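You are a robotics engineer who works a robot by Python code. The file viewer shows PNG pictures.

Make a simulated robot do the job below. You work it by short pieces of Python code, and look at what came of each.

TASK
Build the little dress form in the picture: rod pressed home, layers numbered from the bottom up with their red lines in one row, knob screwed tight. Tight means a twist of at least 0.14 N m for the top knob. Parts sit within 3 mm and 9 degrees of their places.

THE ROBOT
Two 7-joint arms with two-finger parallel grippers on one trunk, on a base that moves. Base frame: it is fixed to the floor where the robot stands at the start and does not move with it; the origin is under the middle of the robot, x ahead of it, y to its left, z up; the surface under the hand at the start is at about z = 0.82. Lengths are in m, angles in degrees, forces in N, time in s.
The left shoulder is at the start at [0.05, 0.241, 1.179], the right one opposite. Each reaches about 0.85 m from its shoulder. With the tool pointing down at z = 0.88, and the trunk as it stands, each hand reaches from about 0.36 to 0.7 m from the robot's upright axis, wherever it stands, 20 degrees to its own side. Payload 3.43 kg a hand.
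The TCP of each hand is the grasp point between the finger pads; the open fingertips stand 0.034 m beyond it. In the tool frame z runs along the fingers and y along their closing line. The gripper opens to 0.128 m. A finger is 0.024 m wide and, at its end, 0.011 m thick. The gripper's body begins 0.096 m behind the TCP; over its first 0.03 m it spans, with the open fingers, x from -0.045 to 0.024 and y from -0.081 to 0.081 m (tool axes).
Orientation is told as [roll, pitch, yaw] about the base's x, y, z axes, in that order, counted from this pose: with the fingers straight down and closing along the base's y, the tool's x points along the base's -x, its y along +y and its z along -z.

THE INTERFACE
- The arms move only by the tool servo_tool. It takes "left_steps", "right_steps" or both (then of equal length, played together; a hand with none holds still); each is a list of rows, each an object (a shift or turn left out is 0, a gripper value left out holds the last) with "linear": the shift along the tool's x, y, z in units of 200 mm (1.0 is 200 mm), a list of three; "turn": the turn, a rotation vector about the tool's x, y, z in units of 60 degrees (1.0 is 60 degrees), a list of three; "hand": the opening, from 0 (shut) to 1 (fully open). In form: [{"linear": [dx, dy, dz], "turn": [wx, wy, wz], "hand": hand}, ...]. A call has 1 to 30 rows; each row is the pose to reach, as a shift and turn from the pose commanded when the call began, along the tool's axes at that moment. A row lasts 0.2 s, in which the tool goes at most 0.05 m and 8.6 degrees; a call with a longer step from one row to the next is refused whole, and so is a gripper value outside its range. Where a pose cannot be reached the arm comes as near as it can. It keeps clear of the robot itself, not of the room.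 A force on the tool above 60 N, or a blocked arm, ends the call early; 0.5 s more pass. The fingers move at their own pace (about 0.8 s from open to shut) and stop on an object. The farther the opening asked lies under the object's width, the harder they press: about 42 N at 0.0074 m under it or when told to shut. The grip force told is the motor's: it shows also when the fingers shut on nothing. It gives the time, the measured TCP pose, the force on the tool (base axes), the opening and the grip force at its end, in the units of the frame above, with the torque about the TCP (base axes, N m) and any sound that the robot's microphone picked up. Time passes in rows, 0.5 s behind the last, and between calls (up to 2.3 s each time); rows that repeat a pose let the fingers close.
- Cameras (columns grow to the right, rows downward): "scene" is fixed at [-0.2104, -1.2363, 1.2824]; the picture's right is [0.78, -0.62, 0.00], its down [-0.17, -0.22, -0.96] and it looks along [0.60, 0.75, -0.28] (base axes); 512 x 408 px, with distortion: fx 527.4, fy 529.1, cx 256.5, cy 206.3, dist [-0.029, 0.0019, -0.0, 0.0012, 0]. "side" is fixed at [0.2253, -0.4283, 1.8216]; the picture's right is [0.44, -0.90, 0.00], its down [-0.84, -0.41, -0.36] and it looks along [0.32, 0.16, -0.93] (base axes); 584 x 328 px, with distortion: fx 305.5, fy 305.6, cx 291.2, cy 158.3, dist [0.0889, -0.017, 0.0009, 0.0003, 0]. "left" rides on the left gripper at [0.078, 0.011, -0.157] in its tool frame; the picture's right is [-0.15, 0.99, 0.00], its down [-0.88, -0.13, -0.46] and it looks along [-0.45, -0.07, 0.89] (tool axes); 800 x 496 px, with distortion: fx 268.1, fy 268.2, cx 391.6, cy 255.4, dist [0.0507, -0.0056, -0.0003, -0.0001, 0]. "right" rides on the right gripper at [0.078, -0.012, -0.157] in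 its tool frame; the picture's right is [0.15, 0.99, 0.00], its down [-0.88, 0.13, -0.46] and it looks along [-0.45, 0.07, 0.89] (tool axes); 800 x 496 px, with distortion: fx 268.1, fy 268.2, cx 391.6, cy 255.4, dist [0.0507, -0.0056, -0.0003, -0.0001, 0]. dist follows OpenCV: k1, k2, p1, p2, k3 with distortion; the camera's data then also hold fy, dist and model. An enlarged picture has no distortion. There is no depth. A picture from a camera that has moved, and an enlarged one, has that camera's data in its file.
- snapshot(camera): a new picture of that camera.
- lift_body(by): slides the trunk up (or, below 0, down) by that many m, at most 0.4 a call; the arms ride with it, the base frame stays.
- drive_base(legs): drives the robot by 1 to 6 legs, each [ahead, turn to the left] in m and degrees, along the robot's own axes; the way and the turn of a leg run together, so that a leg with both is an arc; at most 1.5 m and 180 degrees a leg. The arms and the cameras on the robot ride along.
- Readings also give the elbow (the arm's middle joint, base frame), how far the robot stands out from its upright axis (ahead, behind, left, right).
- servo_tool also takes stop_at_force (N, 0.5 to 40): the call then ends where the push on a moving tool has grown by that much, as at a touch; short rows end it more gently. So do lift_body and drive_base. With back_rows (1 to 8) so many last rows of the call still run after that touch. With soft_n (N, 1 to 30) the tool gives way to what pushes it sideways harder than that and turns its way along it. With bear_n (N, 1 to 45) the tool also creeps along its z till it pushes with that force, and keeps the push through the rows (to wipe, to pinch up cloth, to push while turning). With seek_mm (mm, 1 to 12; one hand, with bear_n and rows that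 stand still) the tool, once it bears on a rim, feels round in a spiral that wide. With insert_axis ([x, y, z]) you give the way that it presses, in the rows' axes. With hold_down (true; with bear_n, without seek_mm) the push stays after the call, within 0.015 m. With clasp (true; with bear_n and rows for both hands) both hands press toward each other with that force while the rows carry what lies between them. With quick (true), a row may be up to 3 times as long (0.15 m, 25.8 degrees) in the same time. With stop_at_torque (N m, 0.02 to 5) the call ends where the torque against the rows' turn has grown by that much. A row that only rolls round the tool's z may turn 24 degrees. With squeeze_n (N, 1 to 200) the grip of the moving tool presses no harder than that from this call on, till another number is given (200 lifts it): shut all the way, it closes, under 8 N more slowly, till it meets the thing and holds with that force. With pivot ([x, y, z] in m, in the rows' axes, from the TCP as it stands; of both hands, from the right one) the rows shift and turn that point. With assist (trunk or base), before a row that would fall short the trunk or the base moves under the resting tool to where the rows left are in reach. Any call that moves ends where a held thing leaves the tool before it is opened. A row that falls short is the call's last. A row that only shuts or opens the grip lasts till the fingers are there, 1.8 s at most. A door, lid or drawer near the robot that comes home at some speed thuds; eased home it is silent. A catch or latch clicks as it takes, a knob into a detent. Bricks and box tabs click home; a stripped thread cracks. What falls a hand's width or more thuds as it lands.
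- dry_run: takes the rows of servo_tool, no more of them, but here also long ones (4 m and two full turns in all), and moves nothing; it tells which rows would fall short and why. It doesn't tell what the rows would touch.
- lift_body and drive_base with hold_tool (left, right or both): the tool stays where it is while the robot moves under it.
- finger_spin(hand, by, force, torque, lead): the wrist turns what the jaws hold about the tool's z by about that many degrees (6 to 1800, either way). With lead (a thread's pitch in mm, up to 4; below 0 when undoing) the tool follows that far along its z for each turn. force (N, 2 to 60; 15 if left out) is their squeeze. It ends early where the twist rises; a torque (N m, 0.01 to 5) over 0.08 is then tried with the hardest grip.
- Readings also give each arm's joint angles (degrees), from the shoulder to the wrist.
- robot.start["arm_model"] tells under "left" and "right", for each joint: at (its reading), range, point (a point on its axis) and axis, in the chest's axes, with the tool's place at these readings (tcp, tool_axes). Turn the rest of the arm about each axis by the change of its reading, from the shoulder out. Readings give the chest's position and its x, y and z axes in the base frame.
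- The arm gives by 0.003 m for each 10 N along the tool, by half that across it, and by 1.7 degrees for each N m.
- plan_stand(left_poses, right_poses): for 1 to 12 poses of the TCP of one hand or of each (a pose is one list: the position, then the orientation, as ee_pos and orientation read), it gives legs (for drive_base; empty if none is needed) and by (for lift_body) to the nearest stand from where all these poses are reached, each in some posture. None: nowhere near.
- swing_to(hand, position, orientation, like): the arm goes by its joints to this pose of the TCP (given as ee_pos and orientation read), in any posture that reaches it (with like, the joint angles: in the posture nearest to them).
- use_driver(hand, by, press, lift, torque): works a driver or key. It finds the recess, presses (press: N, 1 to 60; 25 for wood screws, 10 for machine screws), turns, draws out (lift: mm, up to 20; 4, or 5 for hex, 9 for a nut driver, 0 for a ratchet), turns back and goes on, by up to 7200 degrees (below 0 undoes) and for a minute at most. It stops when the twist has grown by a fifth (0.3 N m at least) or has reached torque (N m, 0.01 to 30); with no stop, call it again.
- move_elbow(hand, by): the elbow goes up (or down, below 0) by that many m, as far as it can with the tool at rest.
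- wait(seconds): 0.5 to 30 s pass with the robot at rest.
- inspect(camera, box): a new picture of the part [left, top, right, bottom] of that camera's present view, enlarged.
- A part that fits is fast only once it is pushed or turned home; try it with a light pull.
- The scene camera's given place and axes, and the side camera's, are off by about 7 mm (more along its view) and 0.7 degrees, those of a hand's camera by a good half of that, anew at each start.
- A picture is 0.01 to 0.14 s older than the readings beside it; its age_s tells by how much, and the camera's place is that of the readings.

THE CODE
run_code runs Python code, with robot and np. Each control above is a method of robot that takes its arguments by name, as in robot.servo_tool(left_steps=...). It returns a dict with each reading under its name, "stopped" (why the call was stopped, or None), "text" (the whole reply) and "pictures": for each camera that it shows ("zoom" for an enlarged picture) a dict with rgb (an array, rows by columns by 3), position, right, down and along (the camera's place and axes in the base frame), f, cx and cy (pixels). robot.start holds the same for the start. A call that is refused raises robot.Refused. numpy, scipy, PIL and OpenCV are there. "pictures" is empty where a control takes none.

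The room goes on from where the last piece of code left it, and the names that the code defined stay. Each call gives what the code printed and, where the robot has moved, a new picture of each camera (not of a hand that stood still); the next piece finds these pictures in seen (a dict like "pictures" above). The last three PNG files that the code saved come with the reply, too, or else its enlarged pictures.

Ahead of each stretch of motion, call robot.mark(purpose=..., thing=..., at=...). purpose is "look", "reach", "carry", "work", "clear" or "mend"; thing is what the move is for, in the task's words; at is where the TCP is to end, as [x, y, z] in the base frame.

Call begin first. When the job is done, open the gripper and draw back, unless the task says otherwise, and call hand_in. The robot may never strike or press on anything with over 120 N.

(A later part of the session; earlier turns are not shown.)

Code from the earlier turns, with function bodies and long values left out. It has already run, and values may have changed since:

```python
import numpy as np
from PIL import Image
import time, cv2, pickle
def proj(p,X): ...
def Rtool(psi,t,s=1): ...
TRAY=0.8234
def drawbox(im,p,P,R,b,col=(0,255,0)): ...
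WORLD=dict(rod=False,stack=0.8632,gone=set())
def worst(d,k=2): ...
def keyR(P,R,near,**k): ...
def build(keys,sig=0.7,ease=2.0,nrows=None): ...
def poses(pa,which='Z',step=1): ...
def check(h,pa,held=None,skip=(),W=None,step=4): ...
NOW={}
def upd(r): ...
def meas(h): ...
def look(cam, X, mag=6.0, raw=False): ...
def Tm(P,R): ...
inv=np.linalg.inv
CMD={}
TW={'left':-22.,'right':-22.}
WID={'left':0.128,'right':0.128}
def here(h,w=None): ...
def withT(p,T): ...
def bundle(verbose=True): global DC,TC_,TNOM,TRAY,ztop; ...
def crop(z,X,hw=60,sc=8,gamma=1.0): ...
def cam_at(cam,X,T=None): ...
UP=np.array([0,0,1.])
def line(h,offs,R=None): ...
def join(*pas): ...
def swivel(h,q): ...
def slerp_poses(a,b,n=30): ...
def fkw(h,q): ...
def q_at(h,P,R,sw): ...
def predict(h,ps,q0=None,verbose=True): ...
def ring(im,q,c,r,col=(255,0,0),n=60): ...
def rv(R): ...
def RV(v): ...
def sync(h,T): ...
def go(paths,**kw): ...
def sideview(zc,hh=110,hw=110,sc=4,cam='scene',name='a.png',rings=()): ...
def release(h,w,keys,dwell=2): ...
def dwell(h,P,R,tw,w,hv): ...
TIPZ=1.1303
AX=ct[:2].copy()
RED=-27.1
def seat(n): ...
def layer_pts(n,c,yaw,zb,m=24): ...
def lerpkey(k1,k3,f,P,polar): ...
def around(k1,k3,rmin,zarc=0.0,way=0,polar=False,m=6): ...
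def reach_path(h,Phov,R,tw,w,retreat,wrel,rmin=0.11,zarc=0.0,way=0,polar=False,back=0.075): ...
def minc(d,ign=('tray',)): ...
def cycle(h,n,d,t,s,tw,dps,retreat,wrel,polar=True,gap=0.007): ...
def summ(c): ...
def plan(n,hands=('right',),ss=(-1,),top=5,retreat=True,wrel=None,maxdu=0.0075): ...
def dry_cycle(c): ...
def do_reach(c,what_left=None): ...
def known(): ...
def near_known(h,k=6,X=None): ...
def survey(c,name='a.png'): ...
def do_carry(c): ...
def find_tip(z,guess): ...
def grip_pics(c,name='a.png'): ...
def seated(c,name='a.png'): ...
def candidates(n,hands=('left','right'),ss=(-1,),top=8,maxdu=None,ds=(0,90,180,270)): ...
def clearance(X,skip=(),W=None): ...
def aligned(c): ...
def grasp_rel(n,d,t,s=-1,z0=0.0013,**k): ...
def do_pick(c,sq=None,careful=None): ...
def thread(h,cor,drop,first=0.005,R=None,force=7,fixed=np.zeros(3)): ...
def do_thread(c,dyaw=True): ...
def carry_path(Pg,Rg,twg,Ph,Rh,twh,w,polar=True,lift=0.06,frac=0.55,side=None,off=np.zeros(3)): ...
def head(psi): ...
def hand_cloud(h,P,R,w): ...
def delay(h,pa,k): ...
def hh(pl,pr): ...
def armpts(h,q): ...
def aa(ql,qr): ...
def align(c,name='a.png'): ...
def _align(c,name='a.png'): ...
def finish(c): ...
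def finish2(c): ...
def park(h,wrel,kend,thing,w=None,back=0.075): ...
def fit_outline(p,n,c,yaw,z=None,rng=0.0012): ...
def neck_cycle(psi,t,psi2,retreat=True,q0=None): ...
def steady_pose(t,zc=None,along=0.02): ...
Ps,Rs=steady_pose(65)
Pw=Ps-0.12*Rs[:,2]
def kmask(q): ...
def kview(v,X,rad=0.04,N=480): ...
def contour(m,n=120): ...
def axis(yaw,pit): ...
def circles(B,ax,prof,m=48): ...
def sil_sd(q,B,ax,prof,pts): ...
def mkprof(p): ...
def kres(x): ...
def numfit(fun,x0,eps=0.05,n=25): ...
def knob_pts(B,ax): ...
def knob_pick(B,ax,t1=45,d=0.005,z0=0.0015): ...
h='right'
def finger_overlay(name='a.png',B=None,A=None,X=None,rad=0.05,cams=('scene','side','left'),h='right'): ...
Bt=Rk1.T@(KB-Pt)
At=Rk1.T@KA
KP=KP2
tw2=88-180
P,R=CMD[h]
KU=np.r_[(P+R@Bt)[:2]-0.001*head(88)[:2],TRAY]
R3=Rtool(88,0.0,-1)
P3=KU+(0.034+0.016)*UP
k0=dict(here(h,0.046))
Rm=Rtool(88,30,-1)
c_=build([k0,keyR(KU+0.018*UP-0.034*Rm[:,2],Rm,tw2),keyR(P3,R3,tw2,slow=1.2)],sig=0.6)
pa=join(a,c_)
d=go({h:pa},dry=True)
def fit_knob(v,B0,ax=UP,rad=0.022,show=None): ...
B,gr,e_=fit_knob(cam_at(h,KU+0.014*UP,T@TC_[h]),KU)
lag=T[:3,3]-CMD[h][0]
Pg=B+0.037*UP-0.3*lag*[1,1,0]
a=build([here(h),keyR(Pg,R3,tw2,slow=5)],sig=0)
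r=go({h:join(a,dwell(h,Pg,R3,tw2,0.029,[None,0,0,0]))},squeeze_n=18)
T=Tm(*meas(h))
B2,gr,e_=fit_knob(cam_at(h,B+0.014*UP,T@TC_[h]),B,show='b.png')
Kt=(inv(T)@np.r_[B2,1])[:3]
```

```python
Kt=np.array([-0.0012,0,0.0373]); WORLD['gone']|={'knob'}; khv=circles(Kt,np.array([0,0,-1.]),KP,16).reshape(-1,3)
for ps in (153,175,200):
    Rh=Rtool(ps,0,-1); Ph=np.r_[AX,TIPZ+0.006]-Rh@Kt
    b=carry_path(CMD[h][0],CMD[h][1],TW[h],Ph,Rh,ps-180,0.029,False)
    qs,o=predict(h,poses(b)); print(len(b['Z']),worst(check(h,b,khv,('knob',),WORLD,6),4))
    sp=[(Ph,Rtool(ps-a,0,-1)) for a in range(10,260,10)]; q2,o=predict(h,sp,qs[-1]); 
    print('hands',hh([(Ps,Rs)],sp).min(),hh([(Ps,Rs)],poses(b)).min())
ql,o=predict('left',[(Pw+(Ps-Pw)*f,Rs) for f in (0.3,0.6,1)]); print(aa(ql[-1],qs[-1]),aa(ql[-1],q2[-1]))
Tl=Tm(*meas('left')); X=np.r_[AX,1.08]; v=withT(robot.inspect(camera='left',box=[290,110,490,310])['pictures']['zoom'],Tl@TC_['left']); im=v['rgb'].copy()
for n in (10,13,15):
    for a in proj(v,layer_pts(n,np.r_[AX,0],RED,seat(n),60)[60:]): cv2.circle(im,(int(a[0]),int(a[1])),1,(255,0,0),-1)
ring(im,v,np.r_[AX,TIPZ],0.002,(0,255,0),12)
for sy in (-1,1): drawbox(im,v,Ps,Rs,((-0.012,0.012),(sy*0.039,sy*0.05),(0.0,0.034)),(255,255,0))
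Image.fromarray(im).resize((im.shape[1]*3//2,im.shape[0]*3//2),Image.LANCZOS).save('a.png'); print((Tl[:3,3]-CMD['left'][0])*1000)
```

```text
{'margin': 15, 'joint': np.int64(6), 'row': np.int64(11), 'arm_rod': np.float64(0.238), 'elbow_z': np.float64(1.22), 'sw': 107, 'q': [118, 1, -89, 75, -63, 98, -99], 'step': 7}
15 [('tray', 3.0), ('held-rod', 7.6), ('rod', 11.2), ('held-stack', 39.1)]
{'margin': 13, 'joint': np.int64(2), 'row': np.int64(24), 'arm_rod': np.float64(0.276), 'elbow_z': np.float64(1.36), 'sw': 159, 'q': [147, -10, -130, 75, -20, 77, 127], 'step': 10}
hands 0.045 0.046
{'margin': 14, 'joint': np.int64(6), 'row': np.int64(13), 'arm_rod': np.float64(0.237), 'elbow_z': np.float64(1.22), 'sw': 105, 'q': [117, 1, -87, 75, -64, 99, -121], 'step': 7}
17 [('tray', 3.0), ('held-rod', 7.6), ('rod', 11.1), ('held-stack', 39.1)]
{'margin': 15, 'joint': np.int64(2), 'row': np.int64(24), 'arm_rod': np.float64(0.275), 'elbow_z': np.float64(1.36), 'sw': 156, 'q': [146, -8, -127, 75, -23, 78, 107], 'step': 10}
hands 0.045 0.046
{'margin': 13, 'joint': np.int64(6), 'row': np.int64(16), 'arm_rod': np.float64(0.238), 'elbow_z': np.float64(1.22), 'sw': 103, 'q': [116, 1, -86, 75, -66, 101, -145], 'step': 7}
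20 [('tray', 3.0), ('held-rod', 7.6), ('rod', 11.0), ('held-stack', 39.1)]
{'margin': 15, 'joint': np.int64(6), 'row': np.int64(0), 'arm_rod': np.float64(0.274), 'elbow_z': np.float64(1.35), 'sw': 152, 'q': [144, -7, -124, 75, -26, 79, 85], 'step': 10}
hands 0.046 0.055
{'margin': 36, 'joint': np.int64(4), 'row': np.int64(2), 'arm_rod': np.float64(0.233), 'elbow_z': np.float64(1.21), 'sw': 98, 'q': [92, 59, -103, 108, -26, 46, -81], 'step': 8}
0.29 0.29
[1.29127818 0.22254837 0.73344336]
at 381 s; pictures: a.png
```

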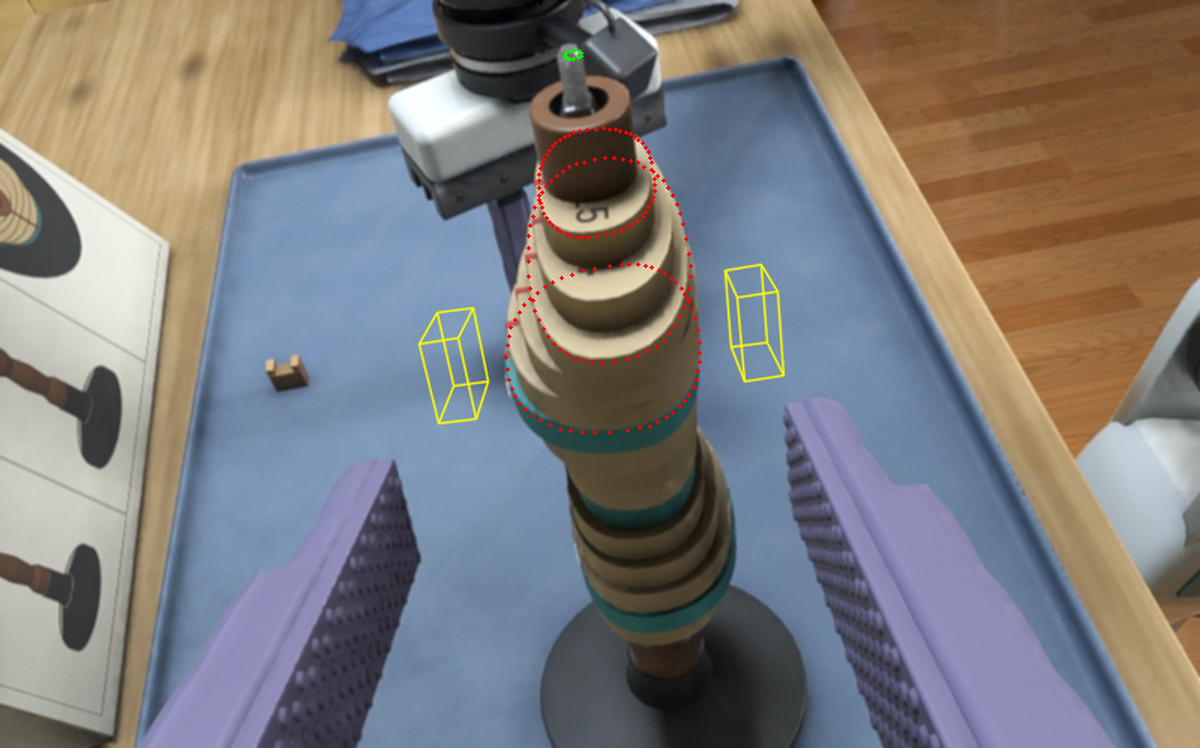

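```python
Rs=Rtool(RED+270,65,-1); Ps=np.r_[AX+0.005*head(RED)[:2],seat(11)-0.012]-Rs@np.array([0,0,0.02])
al=build([here('left'),keyR(Ps-0.04*Rs[:,2],Rs,TW['left'],slow=1.5),keyR(Ps,Rs,TW['left'],slow=3)],sig=0.5); al['hv']=[None]*len(al['Z'])
Rh=Rtool(160,0,-1); Ph=np.r_[AX,TIPZ+0.006]-Rh@Kt
b=carry_path(CMD[h][0],CMD[h][1],TW[h],Ph,Rh,160-180,0.029,False)
cl=check('left',al,W=WORLD); cr=check(h,b,khv,('knob',),WORLD,4); d=go({'left':al,h:b},dry=True); print(len(al['Z']),len(b['Z']),worst(cl,3),worst(cr,3),d,hh(poses(al),poses(b)).min(),NOW['left_width'])
assert d=='every row is in reach' and minc(cl,('tray',))>0.005 and minc(cr,('tray',))>0.005
robot.mark(purpose='carry',thing='knob to the stud (the left hand comes to steady the form)',at=Ph.tolist())
r=go({'left':al,h:b})
def knob_views(name='a.png',zc=None):
    X=np.r_[AX,TIPZ+0.004 if zc is None else zc]; P,R=meas('right'); ims=[]
    for cam in ('scene','left'):
        v=look(cam,X) if cam=='scene' else cam_at(cam,X,Tm(*meas(cam))@TC_[cam])
        q=kview(v,X,0.03,720); im=(255*(q['rgb']/255.)**0.7).astype(np.uint8)
        for a in proj(q,circles(P+R@Kt,-R[:,2],KP[:3]).reshape(-1,3)): cv2.circle(im,(int(a[0]),int(a[1])),1,(255,0,0),-1)
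        ring(im,q,np.r_[AX,TIPZ],0.002,(0,255,0),12); ims.append(np.array(Image.fromarray(im).resize((720,720),Image.LANCZOS)))
    Image.fromarray(np.hstack(ims)).save(name)
knob_views()
Tl=Tm(*meas('left')); v=withT(robot.inspect(camera='left',box=[280,150,500,320])['pictures']['zoom'],Tl@TC_['left'])
c10=fit_outline; im=v['rgb'].copy()
for a in proj(v,layer_pts(10,np.r_[AX,0],RED,seat(10),60)[60:]): cv2.circle(im,(int(a[0]),int(a[1])),1,(255,0,0),-1)
Image.fromarray(im).save('b.png'); print('left offset along closing',(Tl[:3,3]-Ps)@head(RED)*1000)
```

```text
8 15 [('stack', 8.4), ('rod', 27.5), ('foot', 81.7)] [('tray', 3.0), ('held-rod', 7.6), ('rod', 11.2)] every row is in reach 0.052 0.0776
t 384.2 stopped: None chest z 1.2143
left [ 0.5874 -0.1006  1.0394] err [1.3 1.1 0.7] [-0.1  0.1  0.1] F [-0.3, 0.7, 0.4] M [-0.02, -0.01, 0.0] w 0.0776 0.1 q [88.8, 58.5, -102.1, 106.5, -27.5, 45.3, -82.5] elbow [0.5716, 0.3612, 1.2063]
right [ 0.5725 -0.1141  1.1719] err [ 0.2  1.  -1.7] [ 0.   0.1 -0.1] F [0.0, 0.4, -0.4] M [-0.04, 0.03, -0.02] w 0.0286 16.4 q [116.3, 0.9, -87.4, 75.2, -64.9, 99.2, -105.4] elbow [0.387, -0.3452, 1.3519]
  > left joints allow a turn about the tool's z of: [100.0, -290.0]
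  > right joints allow a turn about the tool's z of: [300.0, -70.0]
left offset along closing 0.6621029614095845
at 384 s; pictures: scene, right, left, side, a.png, b.png
```

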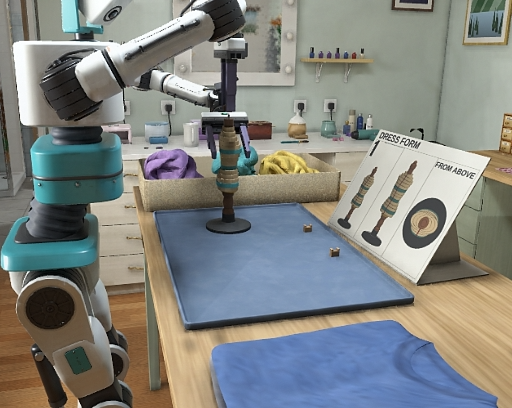

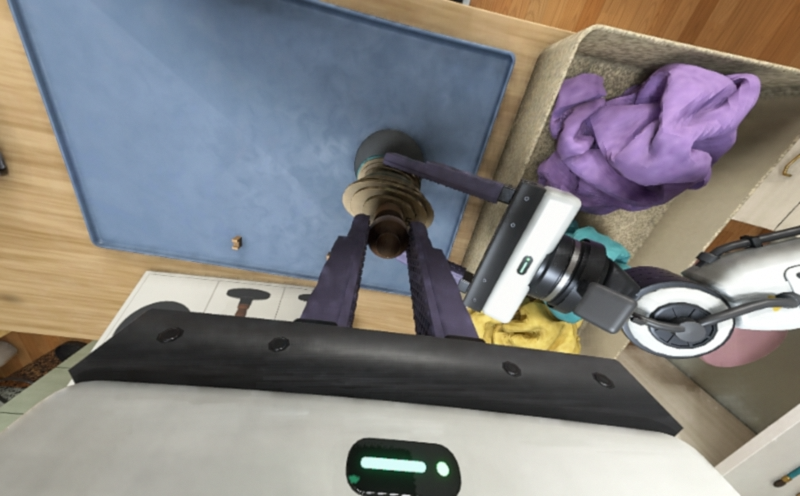

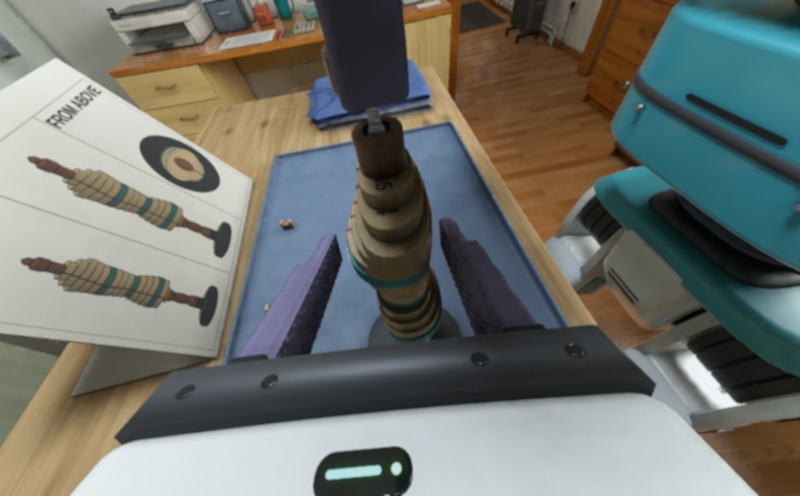

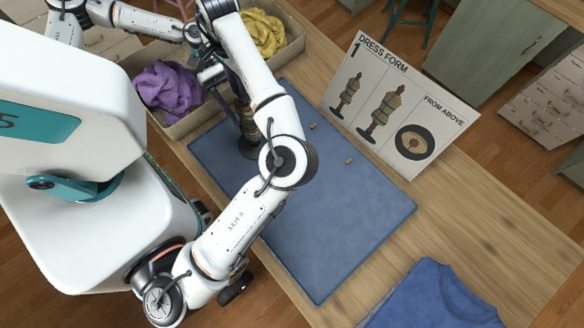

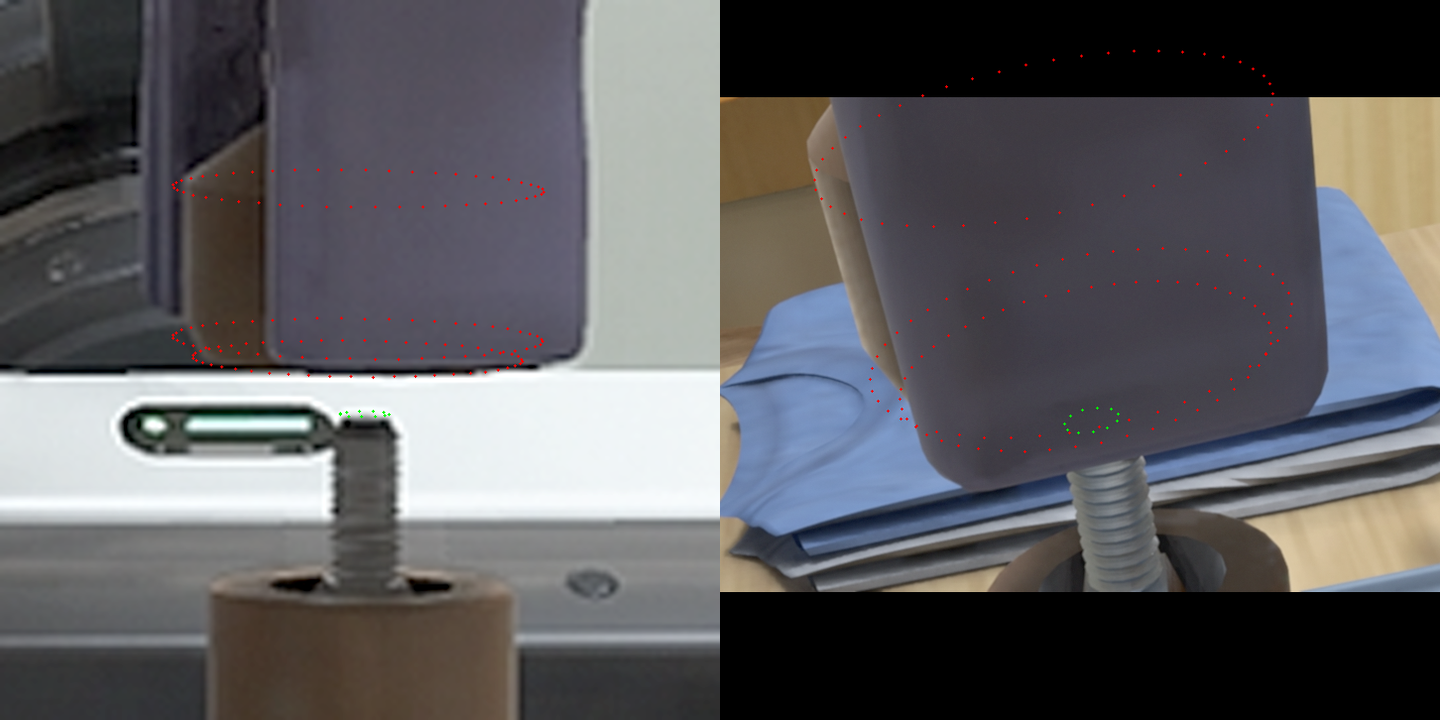

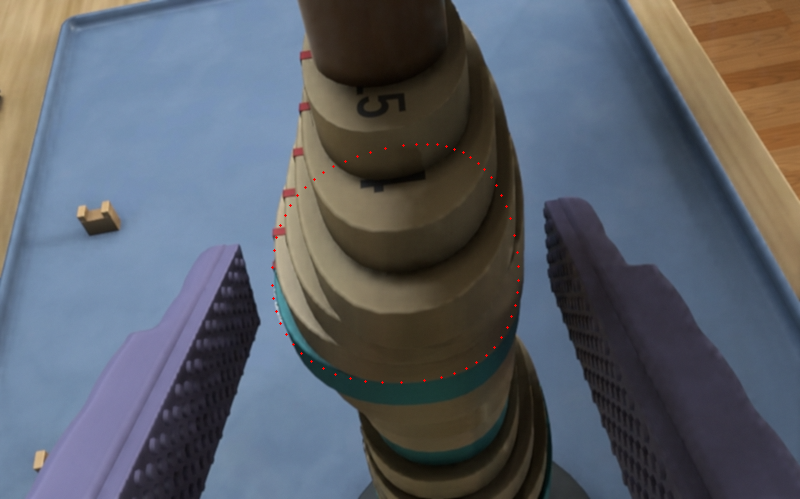

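```python
before=look('scene',np.r_[AX,1.115])
robot.mark(purpose='work',thing='hold the form still for the knob',at=Ps.tolist())
r=upd(robot.servo_tool(left_steps=[{'hand':0.0}]*6,squeeze_n=18,soft_n=2)); print(r['text'][:1800])
CMD['left']=(meas('left')[0],CMD['left'][1]); WID['left']=0.058
knob_views()
```

```text
time: 386.7
left_ee_pos: [0.5862, -0.0992, 1.0398]
left_orientation: [0.1, 65.0, 62.7]
left_ft_force: [-1.6, 1.7, 0.8]
left_mean force: [-2.07, 1.83, -0.19]
left_moment: [-0.03, -0.05, -0.04]
left_width: 0.0573
left_gripper_force: 16.1
left_joint angles: [88.7, 58.4, -102.0, 106.4, -27.5, 45.6, -82.7]
left_elbow: [0.5683, 0.3568, 1.206]
right_ee_pos: [0.5723, -0.1143, 1.1722]
right_orientation: [0.0, 0.1, -20.1]
right_ft_force: [0.2, -0.5, -0.1]
right_mean force: [-0.06, -0.08, -0.13]
right_moment: [0.02, -0.01, -0.02]
right_width: 0.0286
right_gripper_force: 15.8
right_joint angles: [116.3, 1.0, -87.4, 75.2, -64.9, 99.2, -105.3]
right_elbow: [0.3884, -0.3456, 1.3494]
left joints allow a turn about the tool's z of: [100.0, -290.0]
trunk travel left (down, up): [-0.384, 0.017]
robot x, y, heading: [0.1722, -0.0129, -22.4]
stands out: [0.496, 0.28, 0.562, 0.294]
chest position: [0.1709, -0.0118, 1.2143]
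chest axes: [[0.9249, -0.3801, 0.0003], [0.3801, 0.9249, -0.0001], [-0.0002, 0.0002, 1.0]]
at 387 s; pictures: scene, left, side, a.png
```

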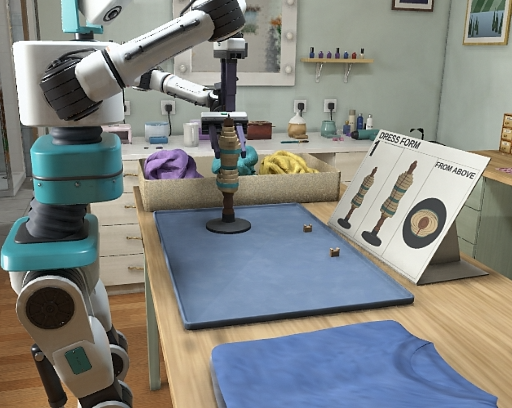

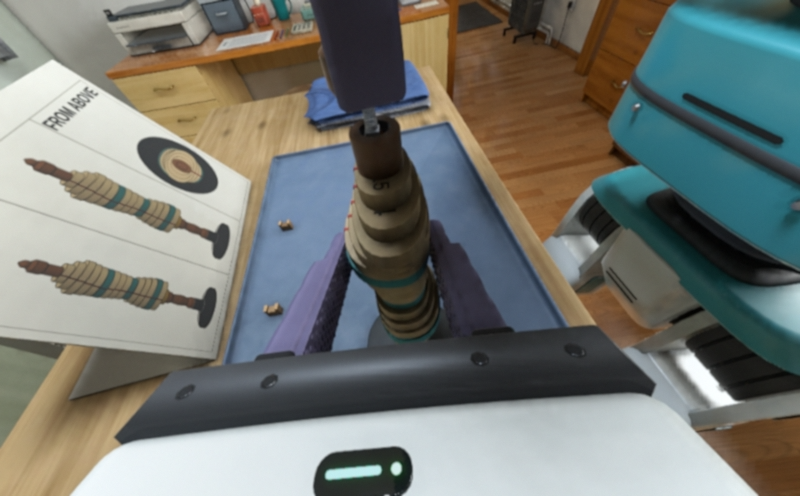

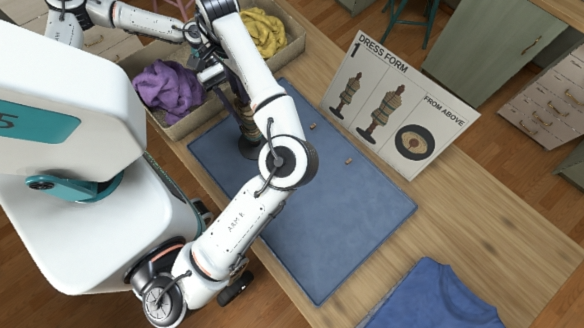

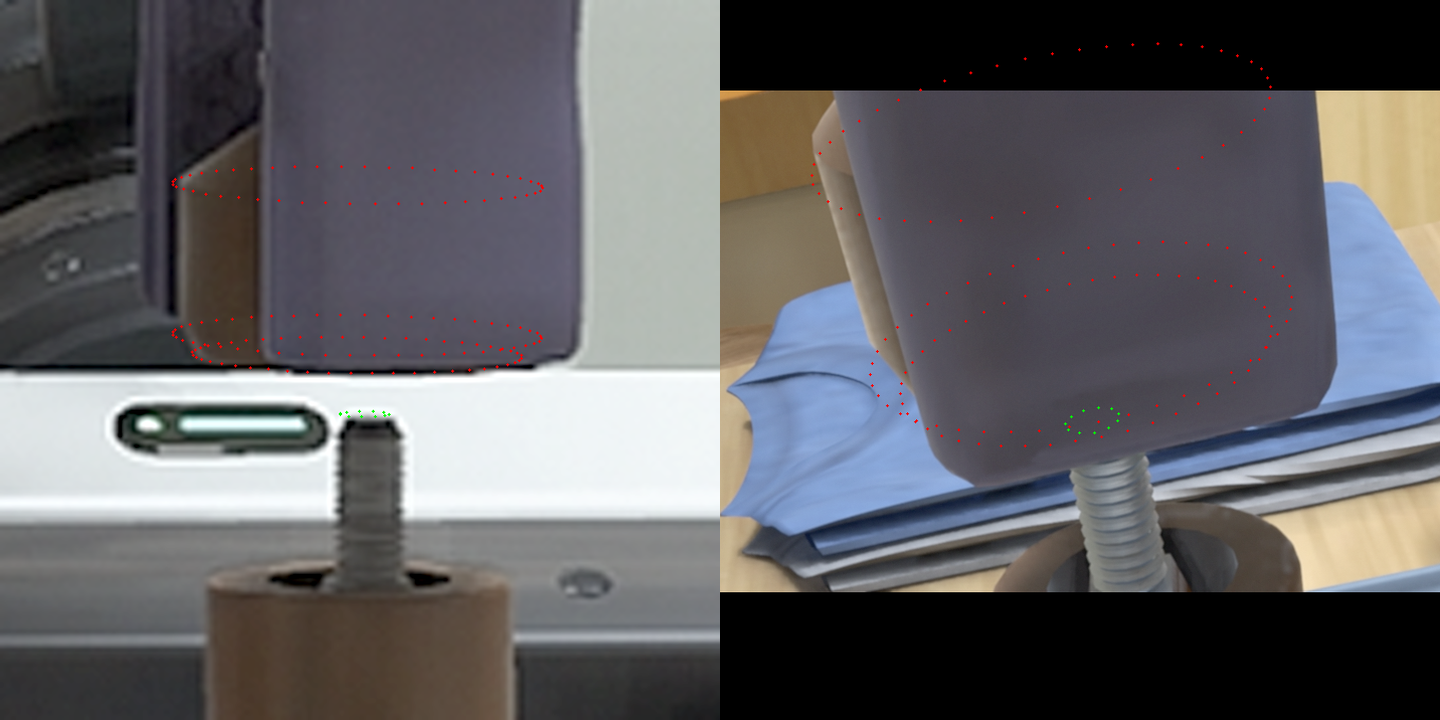

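```python
T=Tm(*meas('right')); v=withT(robot.inspect(camera='right',box=[322,170,455,270])['pictures']['zoom'],T@TC_['right']); im=(255*(v['rgb']/255.)**0.6).astype(np.uint8); v2=dict(v); 
q=crop(dict(v,rgb=im),np.r_[AX,1.11],(330,240),2,1.0); im=q['rgb']
for n in (13,14,15):
    for a in proj(q,layer_pts(n,np.r_[AX,0],RED,seat(n),90)[90:]): cv2.circle(im,(int(a[0]),int(a[1])),1,(255,0,0),-1)
for a in proj(q,circles(T[:3,3]+T[:3,:3]@Kt,-T[:3,2],KP[[1,2,4]]).reshape(-1,3)): cv2.circle(im,(int(a[0]),int(a[1])),1,(0,255,0),-1)
ring(im,q,np.r_[AX,seat(16)],0.0125,(0,255,255),40)
Image.fromarray(im).save('a.png')
for n in (13,14,15): print(n,fit_outline(v,n,np.r_[AX,seat(n+1)],RED,rng=0.0015))
```

```text
13 (array([ 0.57325313, -0.11432857]), np.float64(-26.842393593171106), np.float64(-0.00013150790331387783), np.float64(0.00027225963724777414), np.int64(132))
14 (array([ 0.57332818, -0.1143789 ]), np.float64(-25.715882266756385), np.float64(7.65164581592161e-05), np.float64(0.0004566063203238726), np.int64(147))
15 (array([ 0.57302276, -0.11430081]), np.float64(-26.122922053766537), np.float64(0.00010236519279733917), np.float64(0.0004285026538420549), np.int64(146))
at 387 s; pictures: a.png
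```

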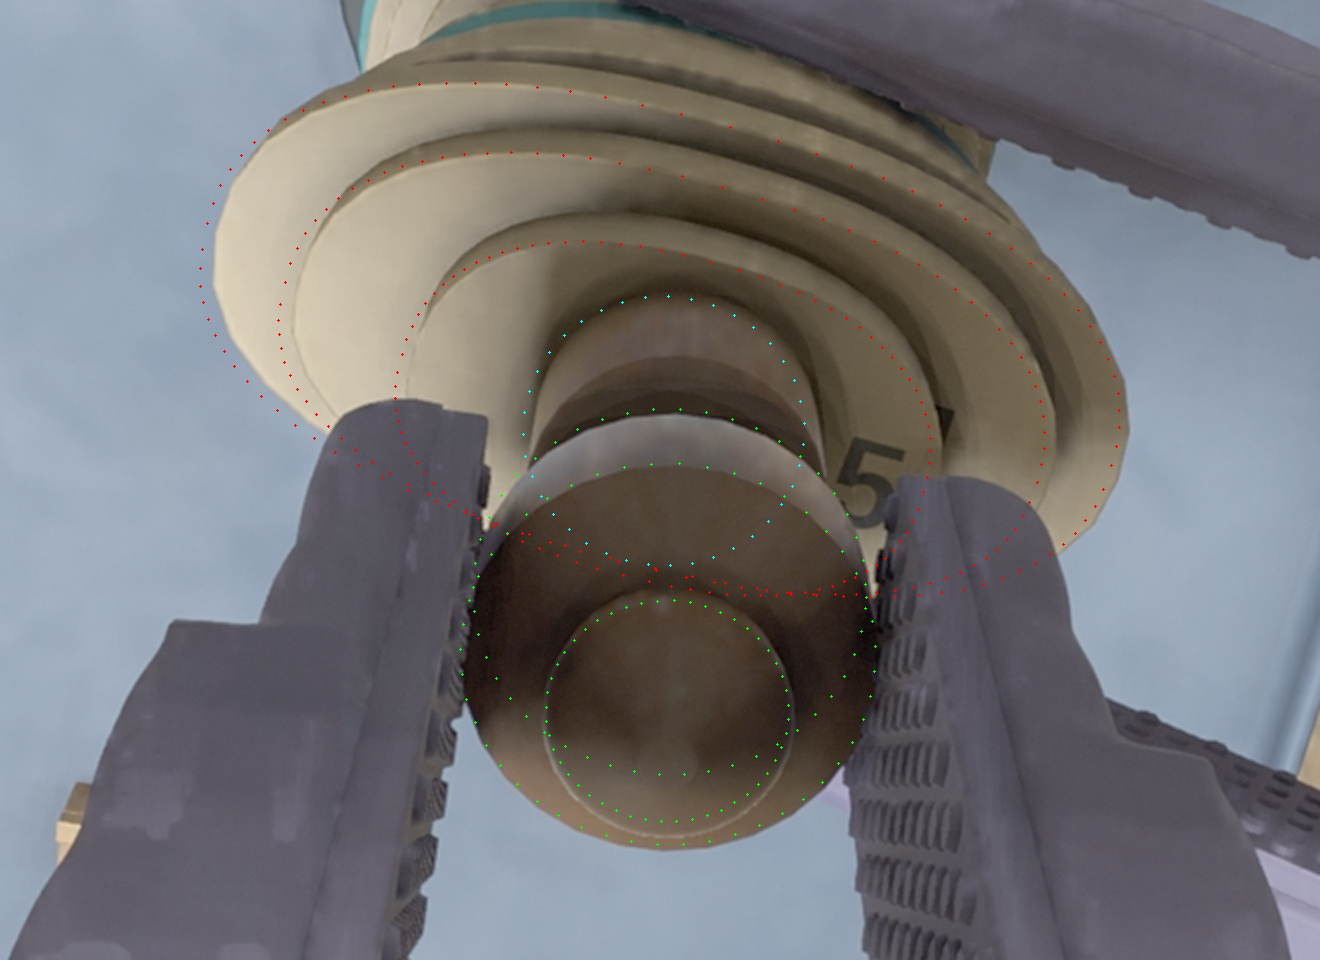

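```python
Kt=np.array([-0.00145,0,0.0373]); cor=np.array([0.0006,0.0005,0]); z0=NOW['right_ee_pos'][2]
robot.mark(purpose='carry',thing='knob onto the stud',at=(CMD[h][0]+cor-0.007*UP).tolist())
r=go({h:line(h,[cor-d*UP for d in (0.0015,0.003,0.0045,0.0057,0.0069,0.008,0.009,0.010,0.011)])},stop_at_force=2.5); print(z0-NOW['right_ee_pos'][2]); print(r['text'][:300])
knob_views()
```

```text
t 388.6 stopped: stopped in row 7 (right hand): the force on the tool changed by as much as was asked; the commanded pose now lies on the row's line, as far along as the tool got chest z 1.2143
right [ 0.5729 -0.1141  1.1653] err [0. 0. 0.] [0. 0. 0.] F [-0.5, 0.4, 0.9] M [-0.04, 0.02, -0.02] w 0.0286 15.4 q [115.8, 0.7, -87.7, 75.4, -65.3, 98.7, -105.1] elbow [0.3908, -0.3442, 1.3489]
  > right joints allow a turn about the tool's z of: [310.0, -70.0]
  > stopped in row 7 (right hand): the force on the tool changed by as much as was asked; the commanded pose now lies on the row's line, as far along as the tool got
0.006899999999999906
time: 388.6
left_ee_pos: [0.5861, -0.099, 1.0399]
left_orientation: [0.0, 65.0, 62.8]
left_ft_force: [-0.2, 0.9, 0.3]
left_moment: [-0.01, -0.06, -0.06]
left_width: 0.0573
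left_gripper_force: 15.7
left_joint angles: [88.7, 58.6, -102.0, 106.6, -27.5, 45.4, -82.6]
left_elbow: [0.5678, 0.3612, 1.2033]
at 389 s; pictures: scene, right, side, a.png
```

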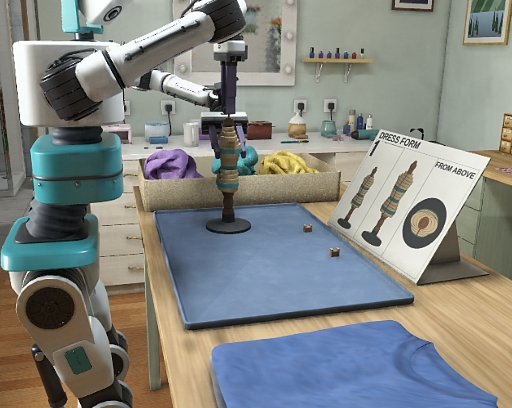

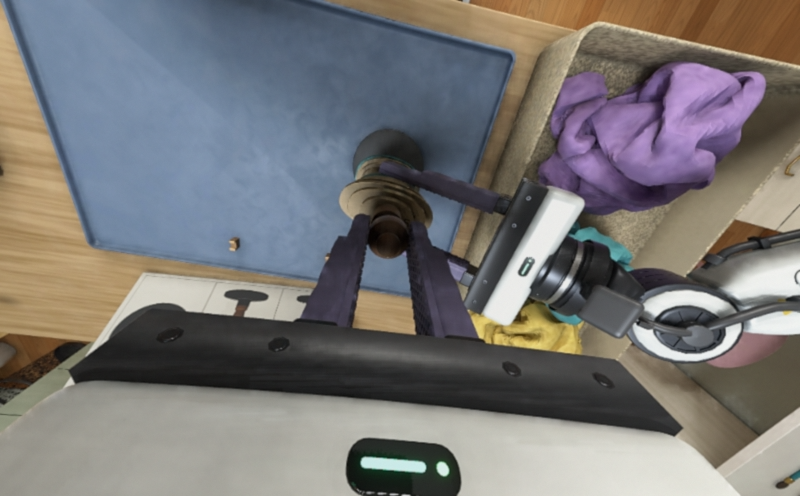

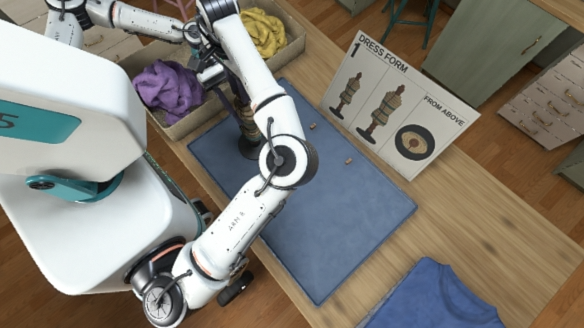

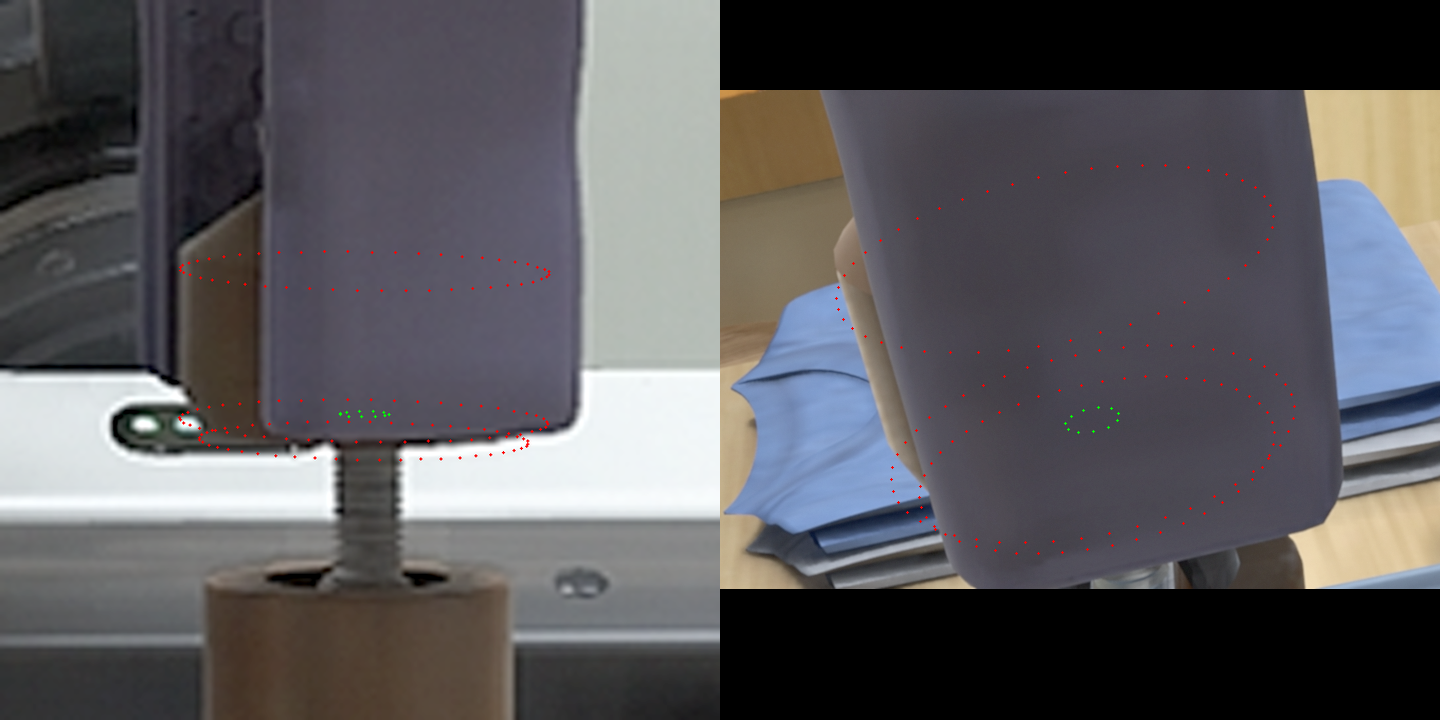

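```python
def scene_knob(name=None):
    X=np.r_[AX,1.128]; q=crop(look('scene',X),X,(70,70),5,0.7)
    if name: Image.fromarray(q['rgb']).save(name)
    return q
S0=scene_knob()
def turn_rows(total,step):
    n=int(np.ceil(total/step)); return [{'turn':[0,0,total*(i+1)/n/60]} for i in range(n)]
z0=NOW['right_ee_pos'][2]
print(robot.dry_run(right_steps=turn_rows(280,14))['text'])
robot.mark(purpose='work',thing='screw the knob on',at=NOW['right_ee_pos'])
try:
    r=robot.servo_tool(right_steps=[{'turn':[0,0,0]}]*2+turn_rows(280,14),pivot=Kt.tolist(),bear_n=4,stop_at_torque=0.1); tot=280
except robot.Refused as e:
    print('refused',e); r=robot.servo_tool(right_steps=[{'turn':[0,0,0]}]*1+turn_rows(246,8.5),pivot=Kt.tolist(),bear_n=4,stop_at_torque=0.1); tot=246
upd(r); print(r['text'][:1500]); print('sank',z0-NOW['right_ee_pos'][2])
S1=scene_knob(); Image.fromarray(np.hstack([S0['rgb'],S1['rgb']])).save('a.png')
```

```text
every row is in reach
time: 393.4
left_ee_pos: [0.5861, -0.0991, 1.0399]
left_orientation: [0.0, 64.9, 62.8]
left_ft_force: [1.6, 0.2, 0.1]
left_moment: [-0.03, -0.06, 0.03]
left_width: 0.0573
left_gripper_force: 15.2
left_joint angles: [88.7, 58.6, -102.0, 106.6, -27.6, 45.4, -82.6]
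left_elbow: [0.5678, 0.3612, 1.2033]
right_ee_pos: [0.5728, -0.1159, 1.1598]
right_orientation: [0.3, 0.0, 60.0]
right_ft_force: [-4.0, -0.7, 4.7]
right_moment: [0.01, 0.05, 0.01]
right_width: 0.0286
right_gripper_force: 16.0
right_joint angles: [142.8, -7.5, -126.0, 76.2, -25.9, 76.4, 154.1]
right_elbow: [0.3227, -0.2765, 1.4465]
right joints allow a turn about the tool's z of: [30.0, -350.0]
trunk travel left (down, up): [-0.384, 0.017]
robot x, y, heading: [0.1722, -0.0129, -22.4]
stands out: [0.495, 0.28, 0.562, 0.298]
chest position: [0.1706, -0.0121, 1.2143]
chest axes: [[0.9249, -0.3801, 0.0004], [0.3801, 0.9249, 0.0002], [-0.0005, -0.0001, 1.0]]
sank 0.00550000000000006
at 393 s; pictures: scene, right, side, a.png
```

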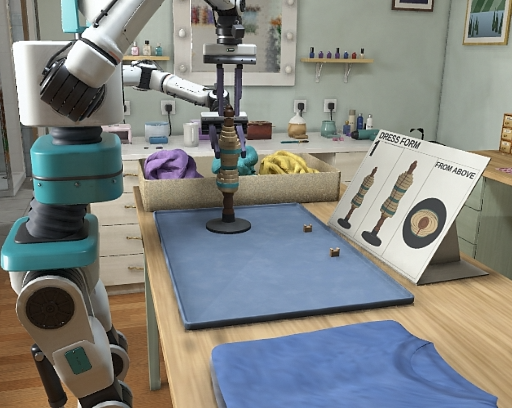

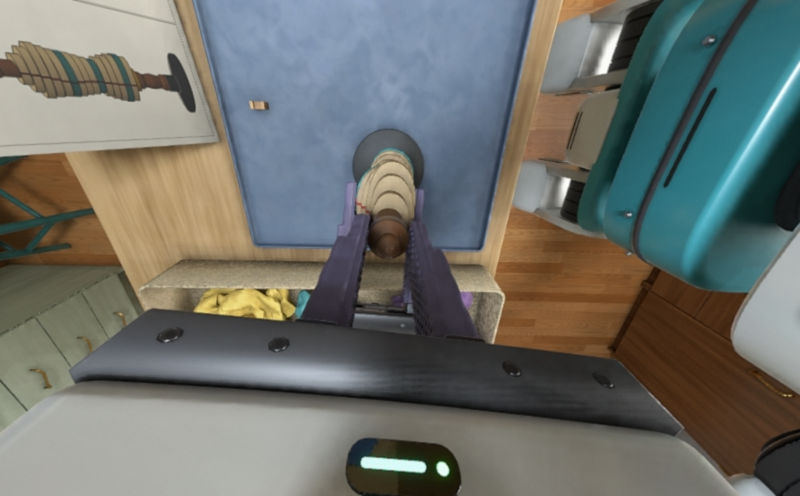

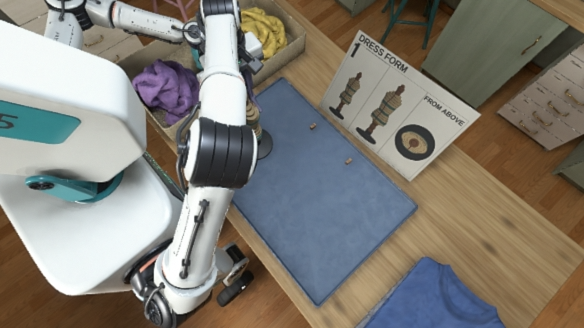

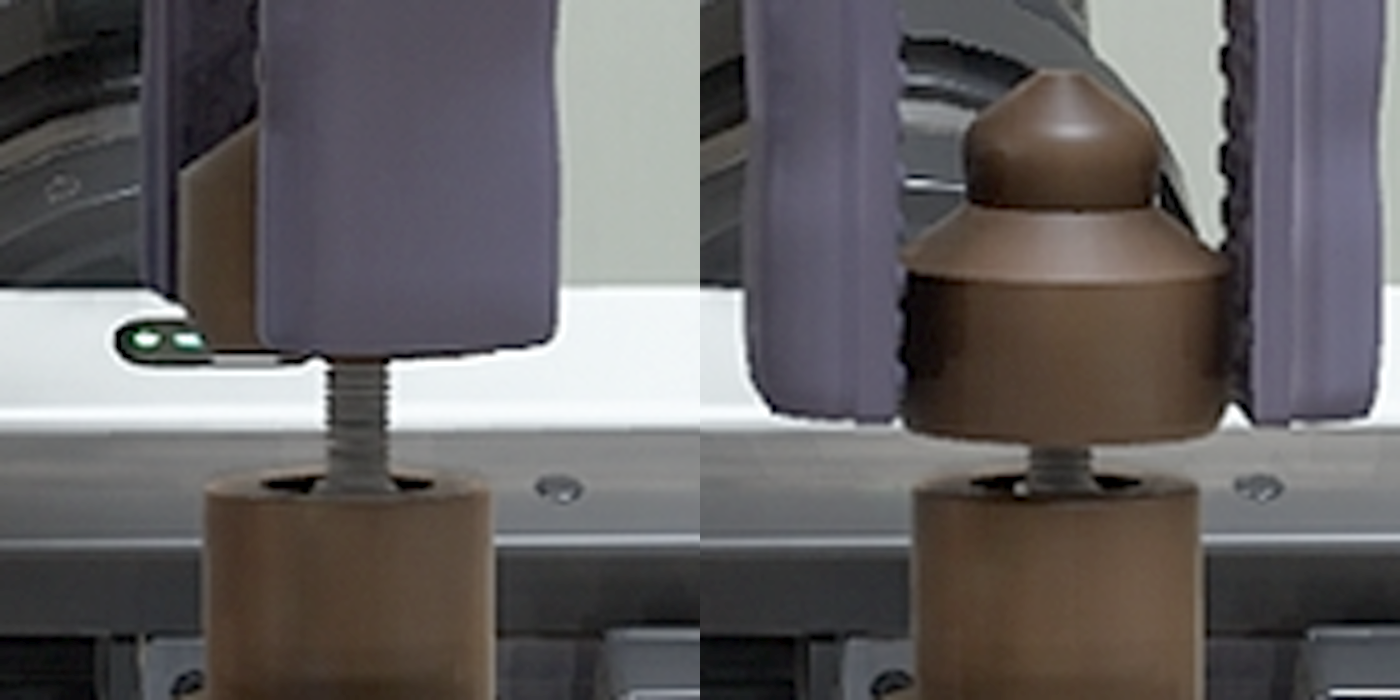

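```python
P,R=meas(h); sh=R.T@np.array([-0.0003,0.001,-0.0008])/0.2
rows=[{'hand':0.040/0.128},{},{'linear':sh.tolist()}]+[{'linear':sh.tolist(),'turn':[0,0,-a/60]} for a in (12,34,56,78,100,122,144,166,180)]
r=upd(robot.servo_tool(right_steps=rows,squeeze_n=200)); print(r['text'][:1300])
TW[h]=-120; CMD[h]=meas(h); WID[h]=0.04
S2=scene_knob()
T=Tm(*meas(h)); KZ=1.1163+0.0046; B0=np.r_[T[:2,3],KZ]; v=cam_at(h,B0+0.014*UP,T@TC_[h]); q=kview(v,B0+0.014*UP,0.03,700); im=(255*(q['rgb']/255.)**0.7).astype(np.uint8)
for a in proj(q,circles(B0,UP,KP[[1,2,4,6]]).reshape(-1,3)): cv2.circle(im,(int(a[0]),int(a[1])),1,(0,255,0),-1)
Image.fromarray(np.hstack([S1['rgb'],S2['rgb'],np.array(Image.fromarray(im).resize((700,700),Image.LANCZOS))])).resize((1890,630)).save('a.png')
```

```text
time: 396.9
left_ee_pos: [0.586, -0.0992, 1.0398]
left_orientation: [0.0, 65.0, 62.8]
left_ft_force: [-1.4, 0.2, 0.6]
left_moment: [-0.01, -0.04, -0.04]
left_width: 0.0573
left_gripper_force: 15.8
left_joint angles: [88.7, 58.6, -102.1, 106.6, -27.5, 45.4, -82.6]
left_elbow: [0.5678, 0.3612, 1.2033]
right_ee_pos: [0.5742, -0.1145, 1.156]
right_orientation: [0.1, -0.1, -119.7]
right_ft_force: [-0.1, 0.0, 0.2]
right_moment: [0.01, 0.01, 0.03]
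right_width: 0.0398
right_gripper_force: 0.2
right_joint angles: [120.3, 0.7, -95.5, 76.4, -59.5, 92.7, -7.7]
right_elbow: [0.3786, -0.3419, 1.371]
right joints allow a turn about the tool's z of: [210.0, -170.0]
trunk travel left (down, up): [-0.384, 0.017]
robot x, y, heading: [0.1722, -0.0129, -22.4]
stands out: [0.495, 0.28, 0.562, 0.293]
chest position: [0.171, -0.0121, 1.2146]
chest axes: [[0.9249, -0.3802, 0.0], [0.3802, 0.9249, 0.0], [0.0, 0.0, 1.0]]
at 397 s; pictures: scene, right, side, a.png
```

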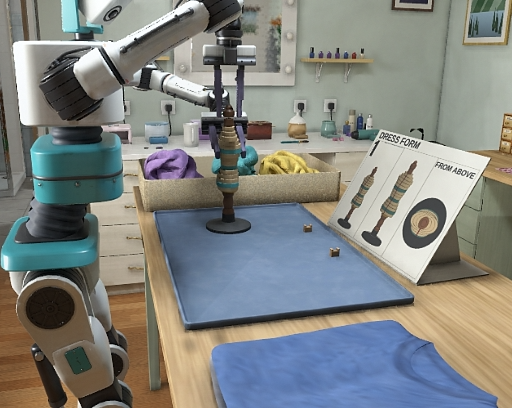

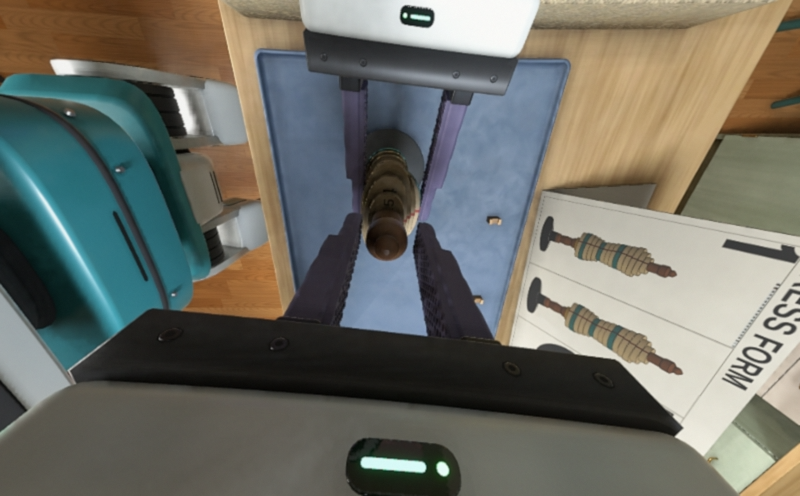

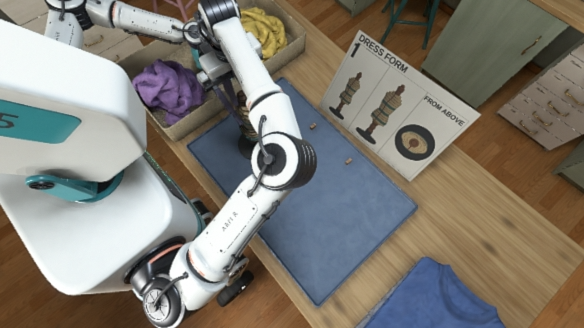

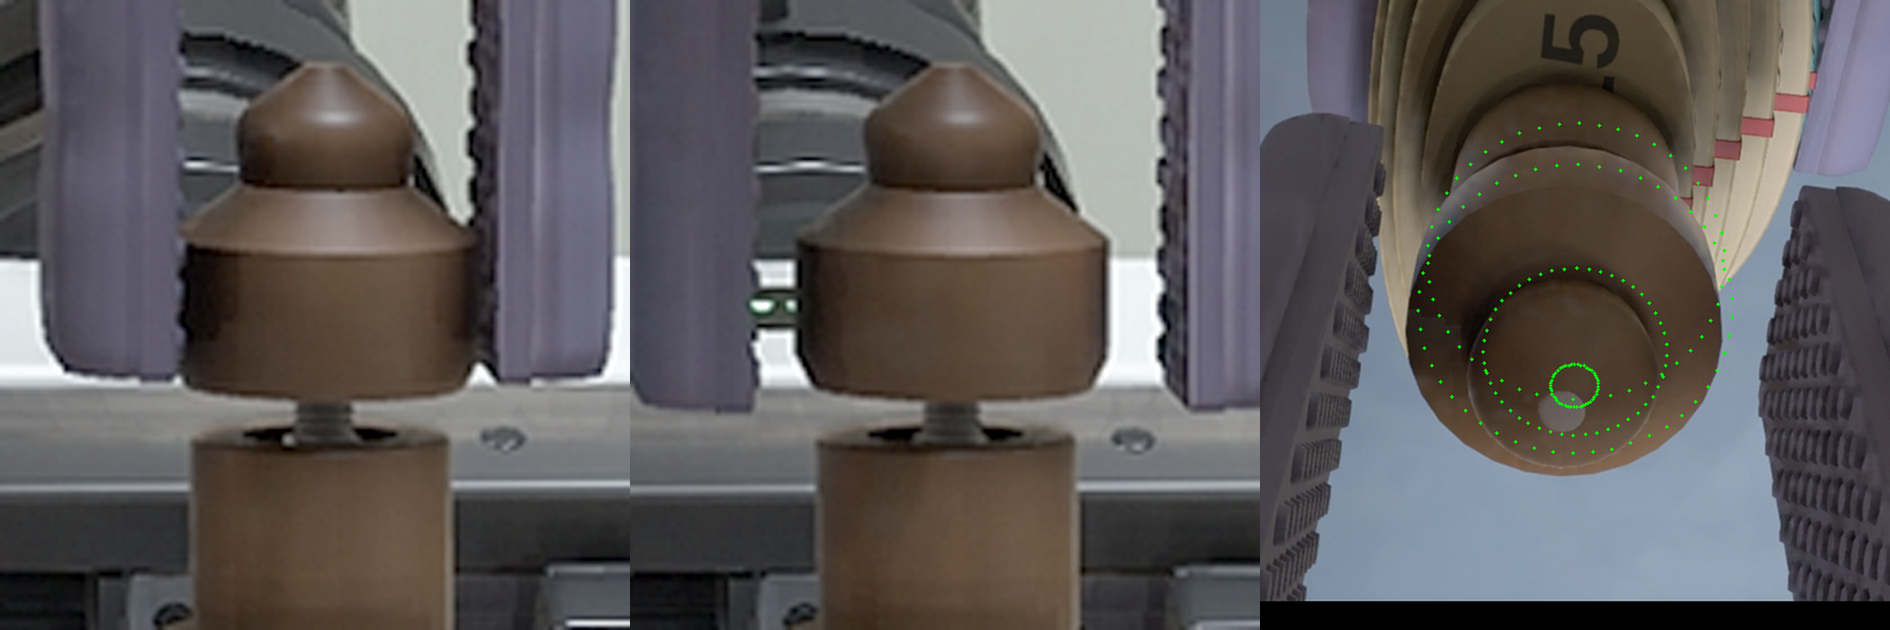

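```python
sh=np.array([-0.001,-0.0007,-0.0033])/0.2
r=upd(robot.servo_tool(right_steps=[{'linear':sh.tolist(),'hand':0.036/0.128},{'linear':sh.tolist()}])); print(NOW['right_ee_pos'])
robot.mark(purpose='work',thing='screw the knob tight',at=[0.5734,-0.1155,1.155])
r=upd(robot.finger_spin(hand='right',by=1800,force=15,torque=0.2,lead=1.0)); print(r['text'])
S3=scene_knob(); Image.fromarray(np.hstack([S2['rgb'],S3['rgb']])).save('a.png')
```

```text
[0.5734, -0.1172, 1.1588]
time: 460.5
left_ee_pos: [0.5861, -0.0991, 1.0398]
left_orientation: [0.0, 65.0, 62.8]
left_ft_force: [-0.8, 0.7, -0.2]
left_mean force: [-0.42, 0.2, -0.01]
left_moment: [-0.02, -0.05, 0.03]
left_width: 0.0573
left_gripper_force: 15.1
left_joint angles: [88.7, 58.6, -102.0, 106.6, -27.5, 45.4, -82.6]
left_elbow: [0.5678, 0.3612, 1.2033]
right_ee_pos: [0.5736, -0.1161, 1.1555]
right_orientation: [0.4, -0.3, 49.7]
right_ft_force: [0.2, -0.1, -0.1]
right_mean force: [0.4, 0.02, -0.11]
right_moment: [0.0, -0.01, -0.01]
right_width: 0.045
right_gripper_force: 0.0
right_joint angles: [135.4, -2.9, -115.8, 77.0, -38.3, 80.1, 172.1]
right_elbow: [0.3407, -0.3053, 1.4273]
trunk travel left (down, up): [-0.385, 0.017]
robot x, y, heading: [0.1722, -0.0129, -22.4]
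stands out: [0.495, 0.28, 0.562, 0.297]
chest position: [0.1711, -0.012, 1.2144]
chest axes: [[0.9249, -0.3801, 0.0], [0.3801, 0.9249, 0.0], [0.0, 0.0, 1.0]]
fingers rolled: 1090.0
strokes: 7
at 461 s; pictures: scene, right, side, a.png
```

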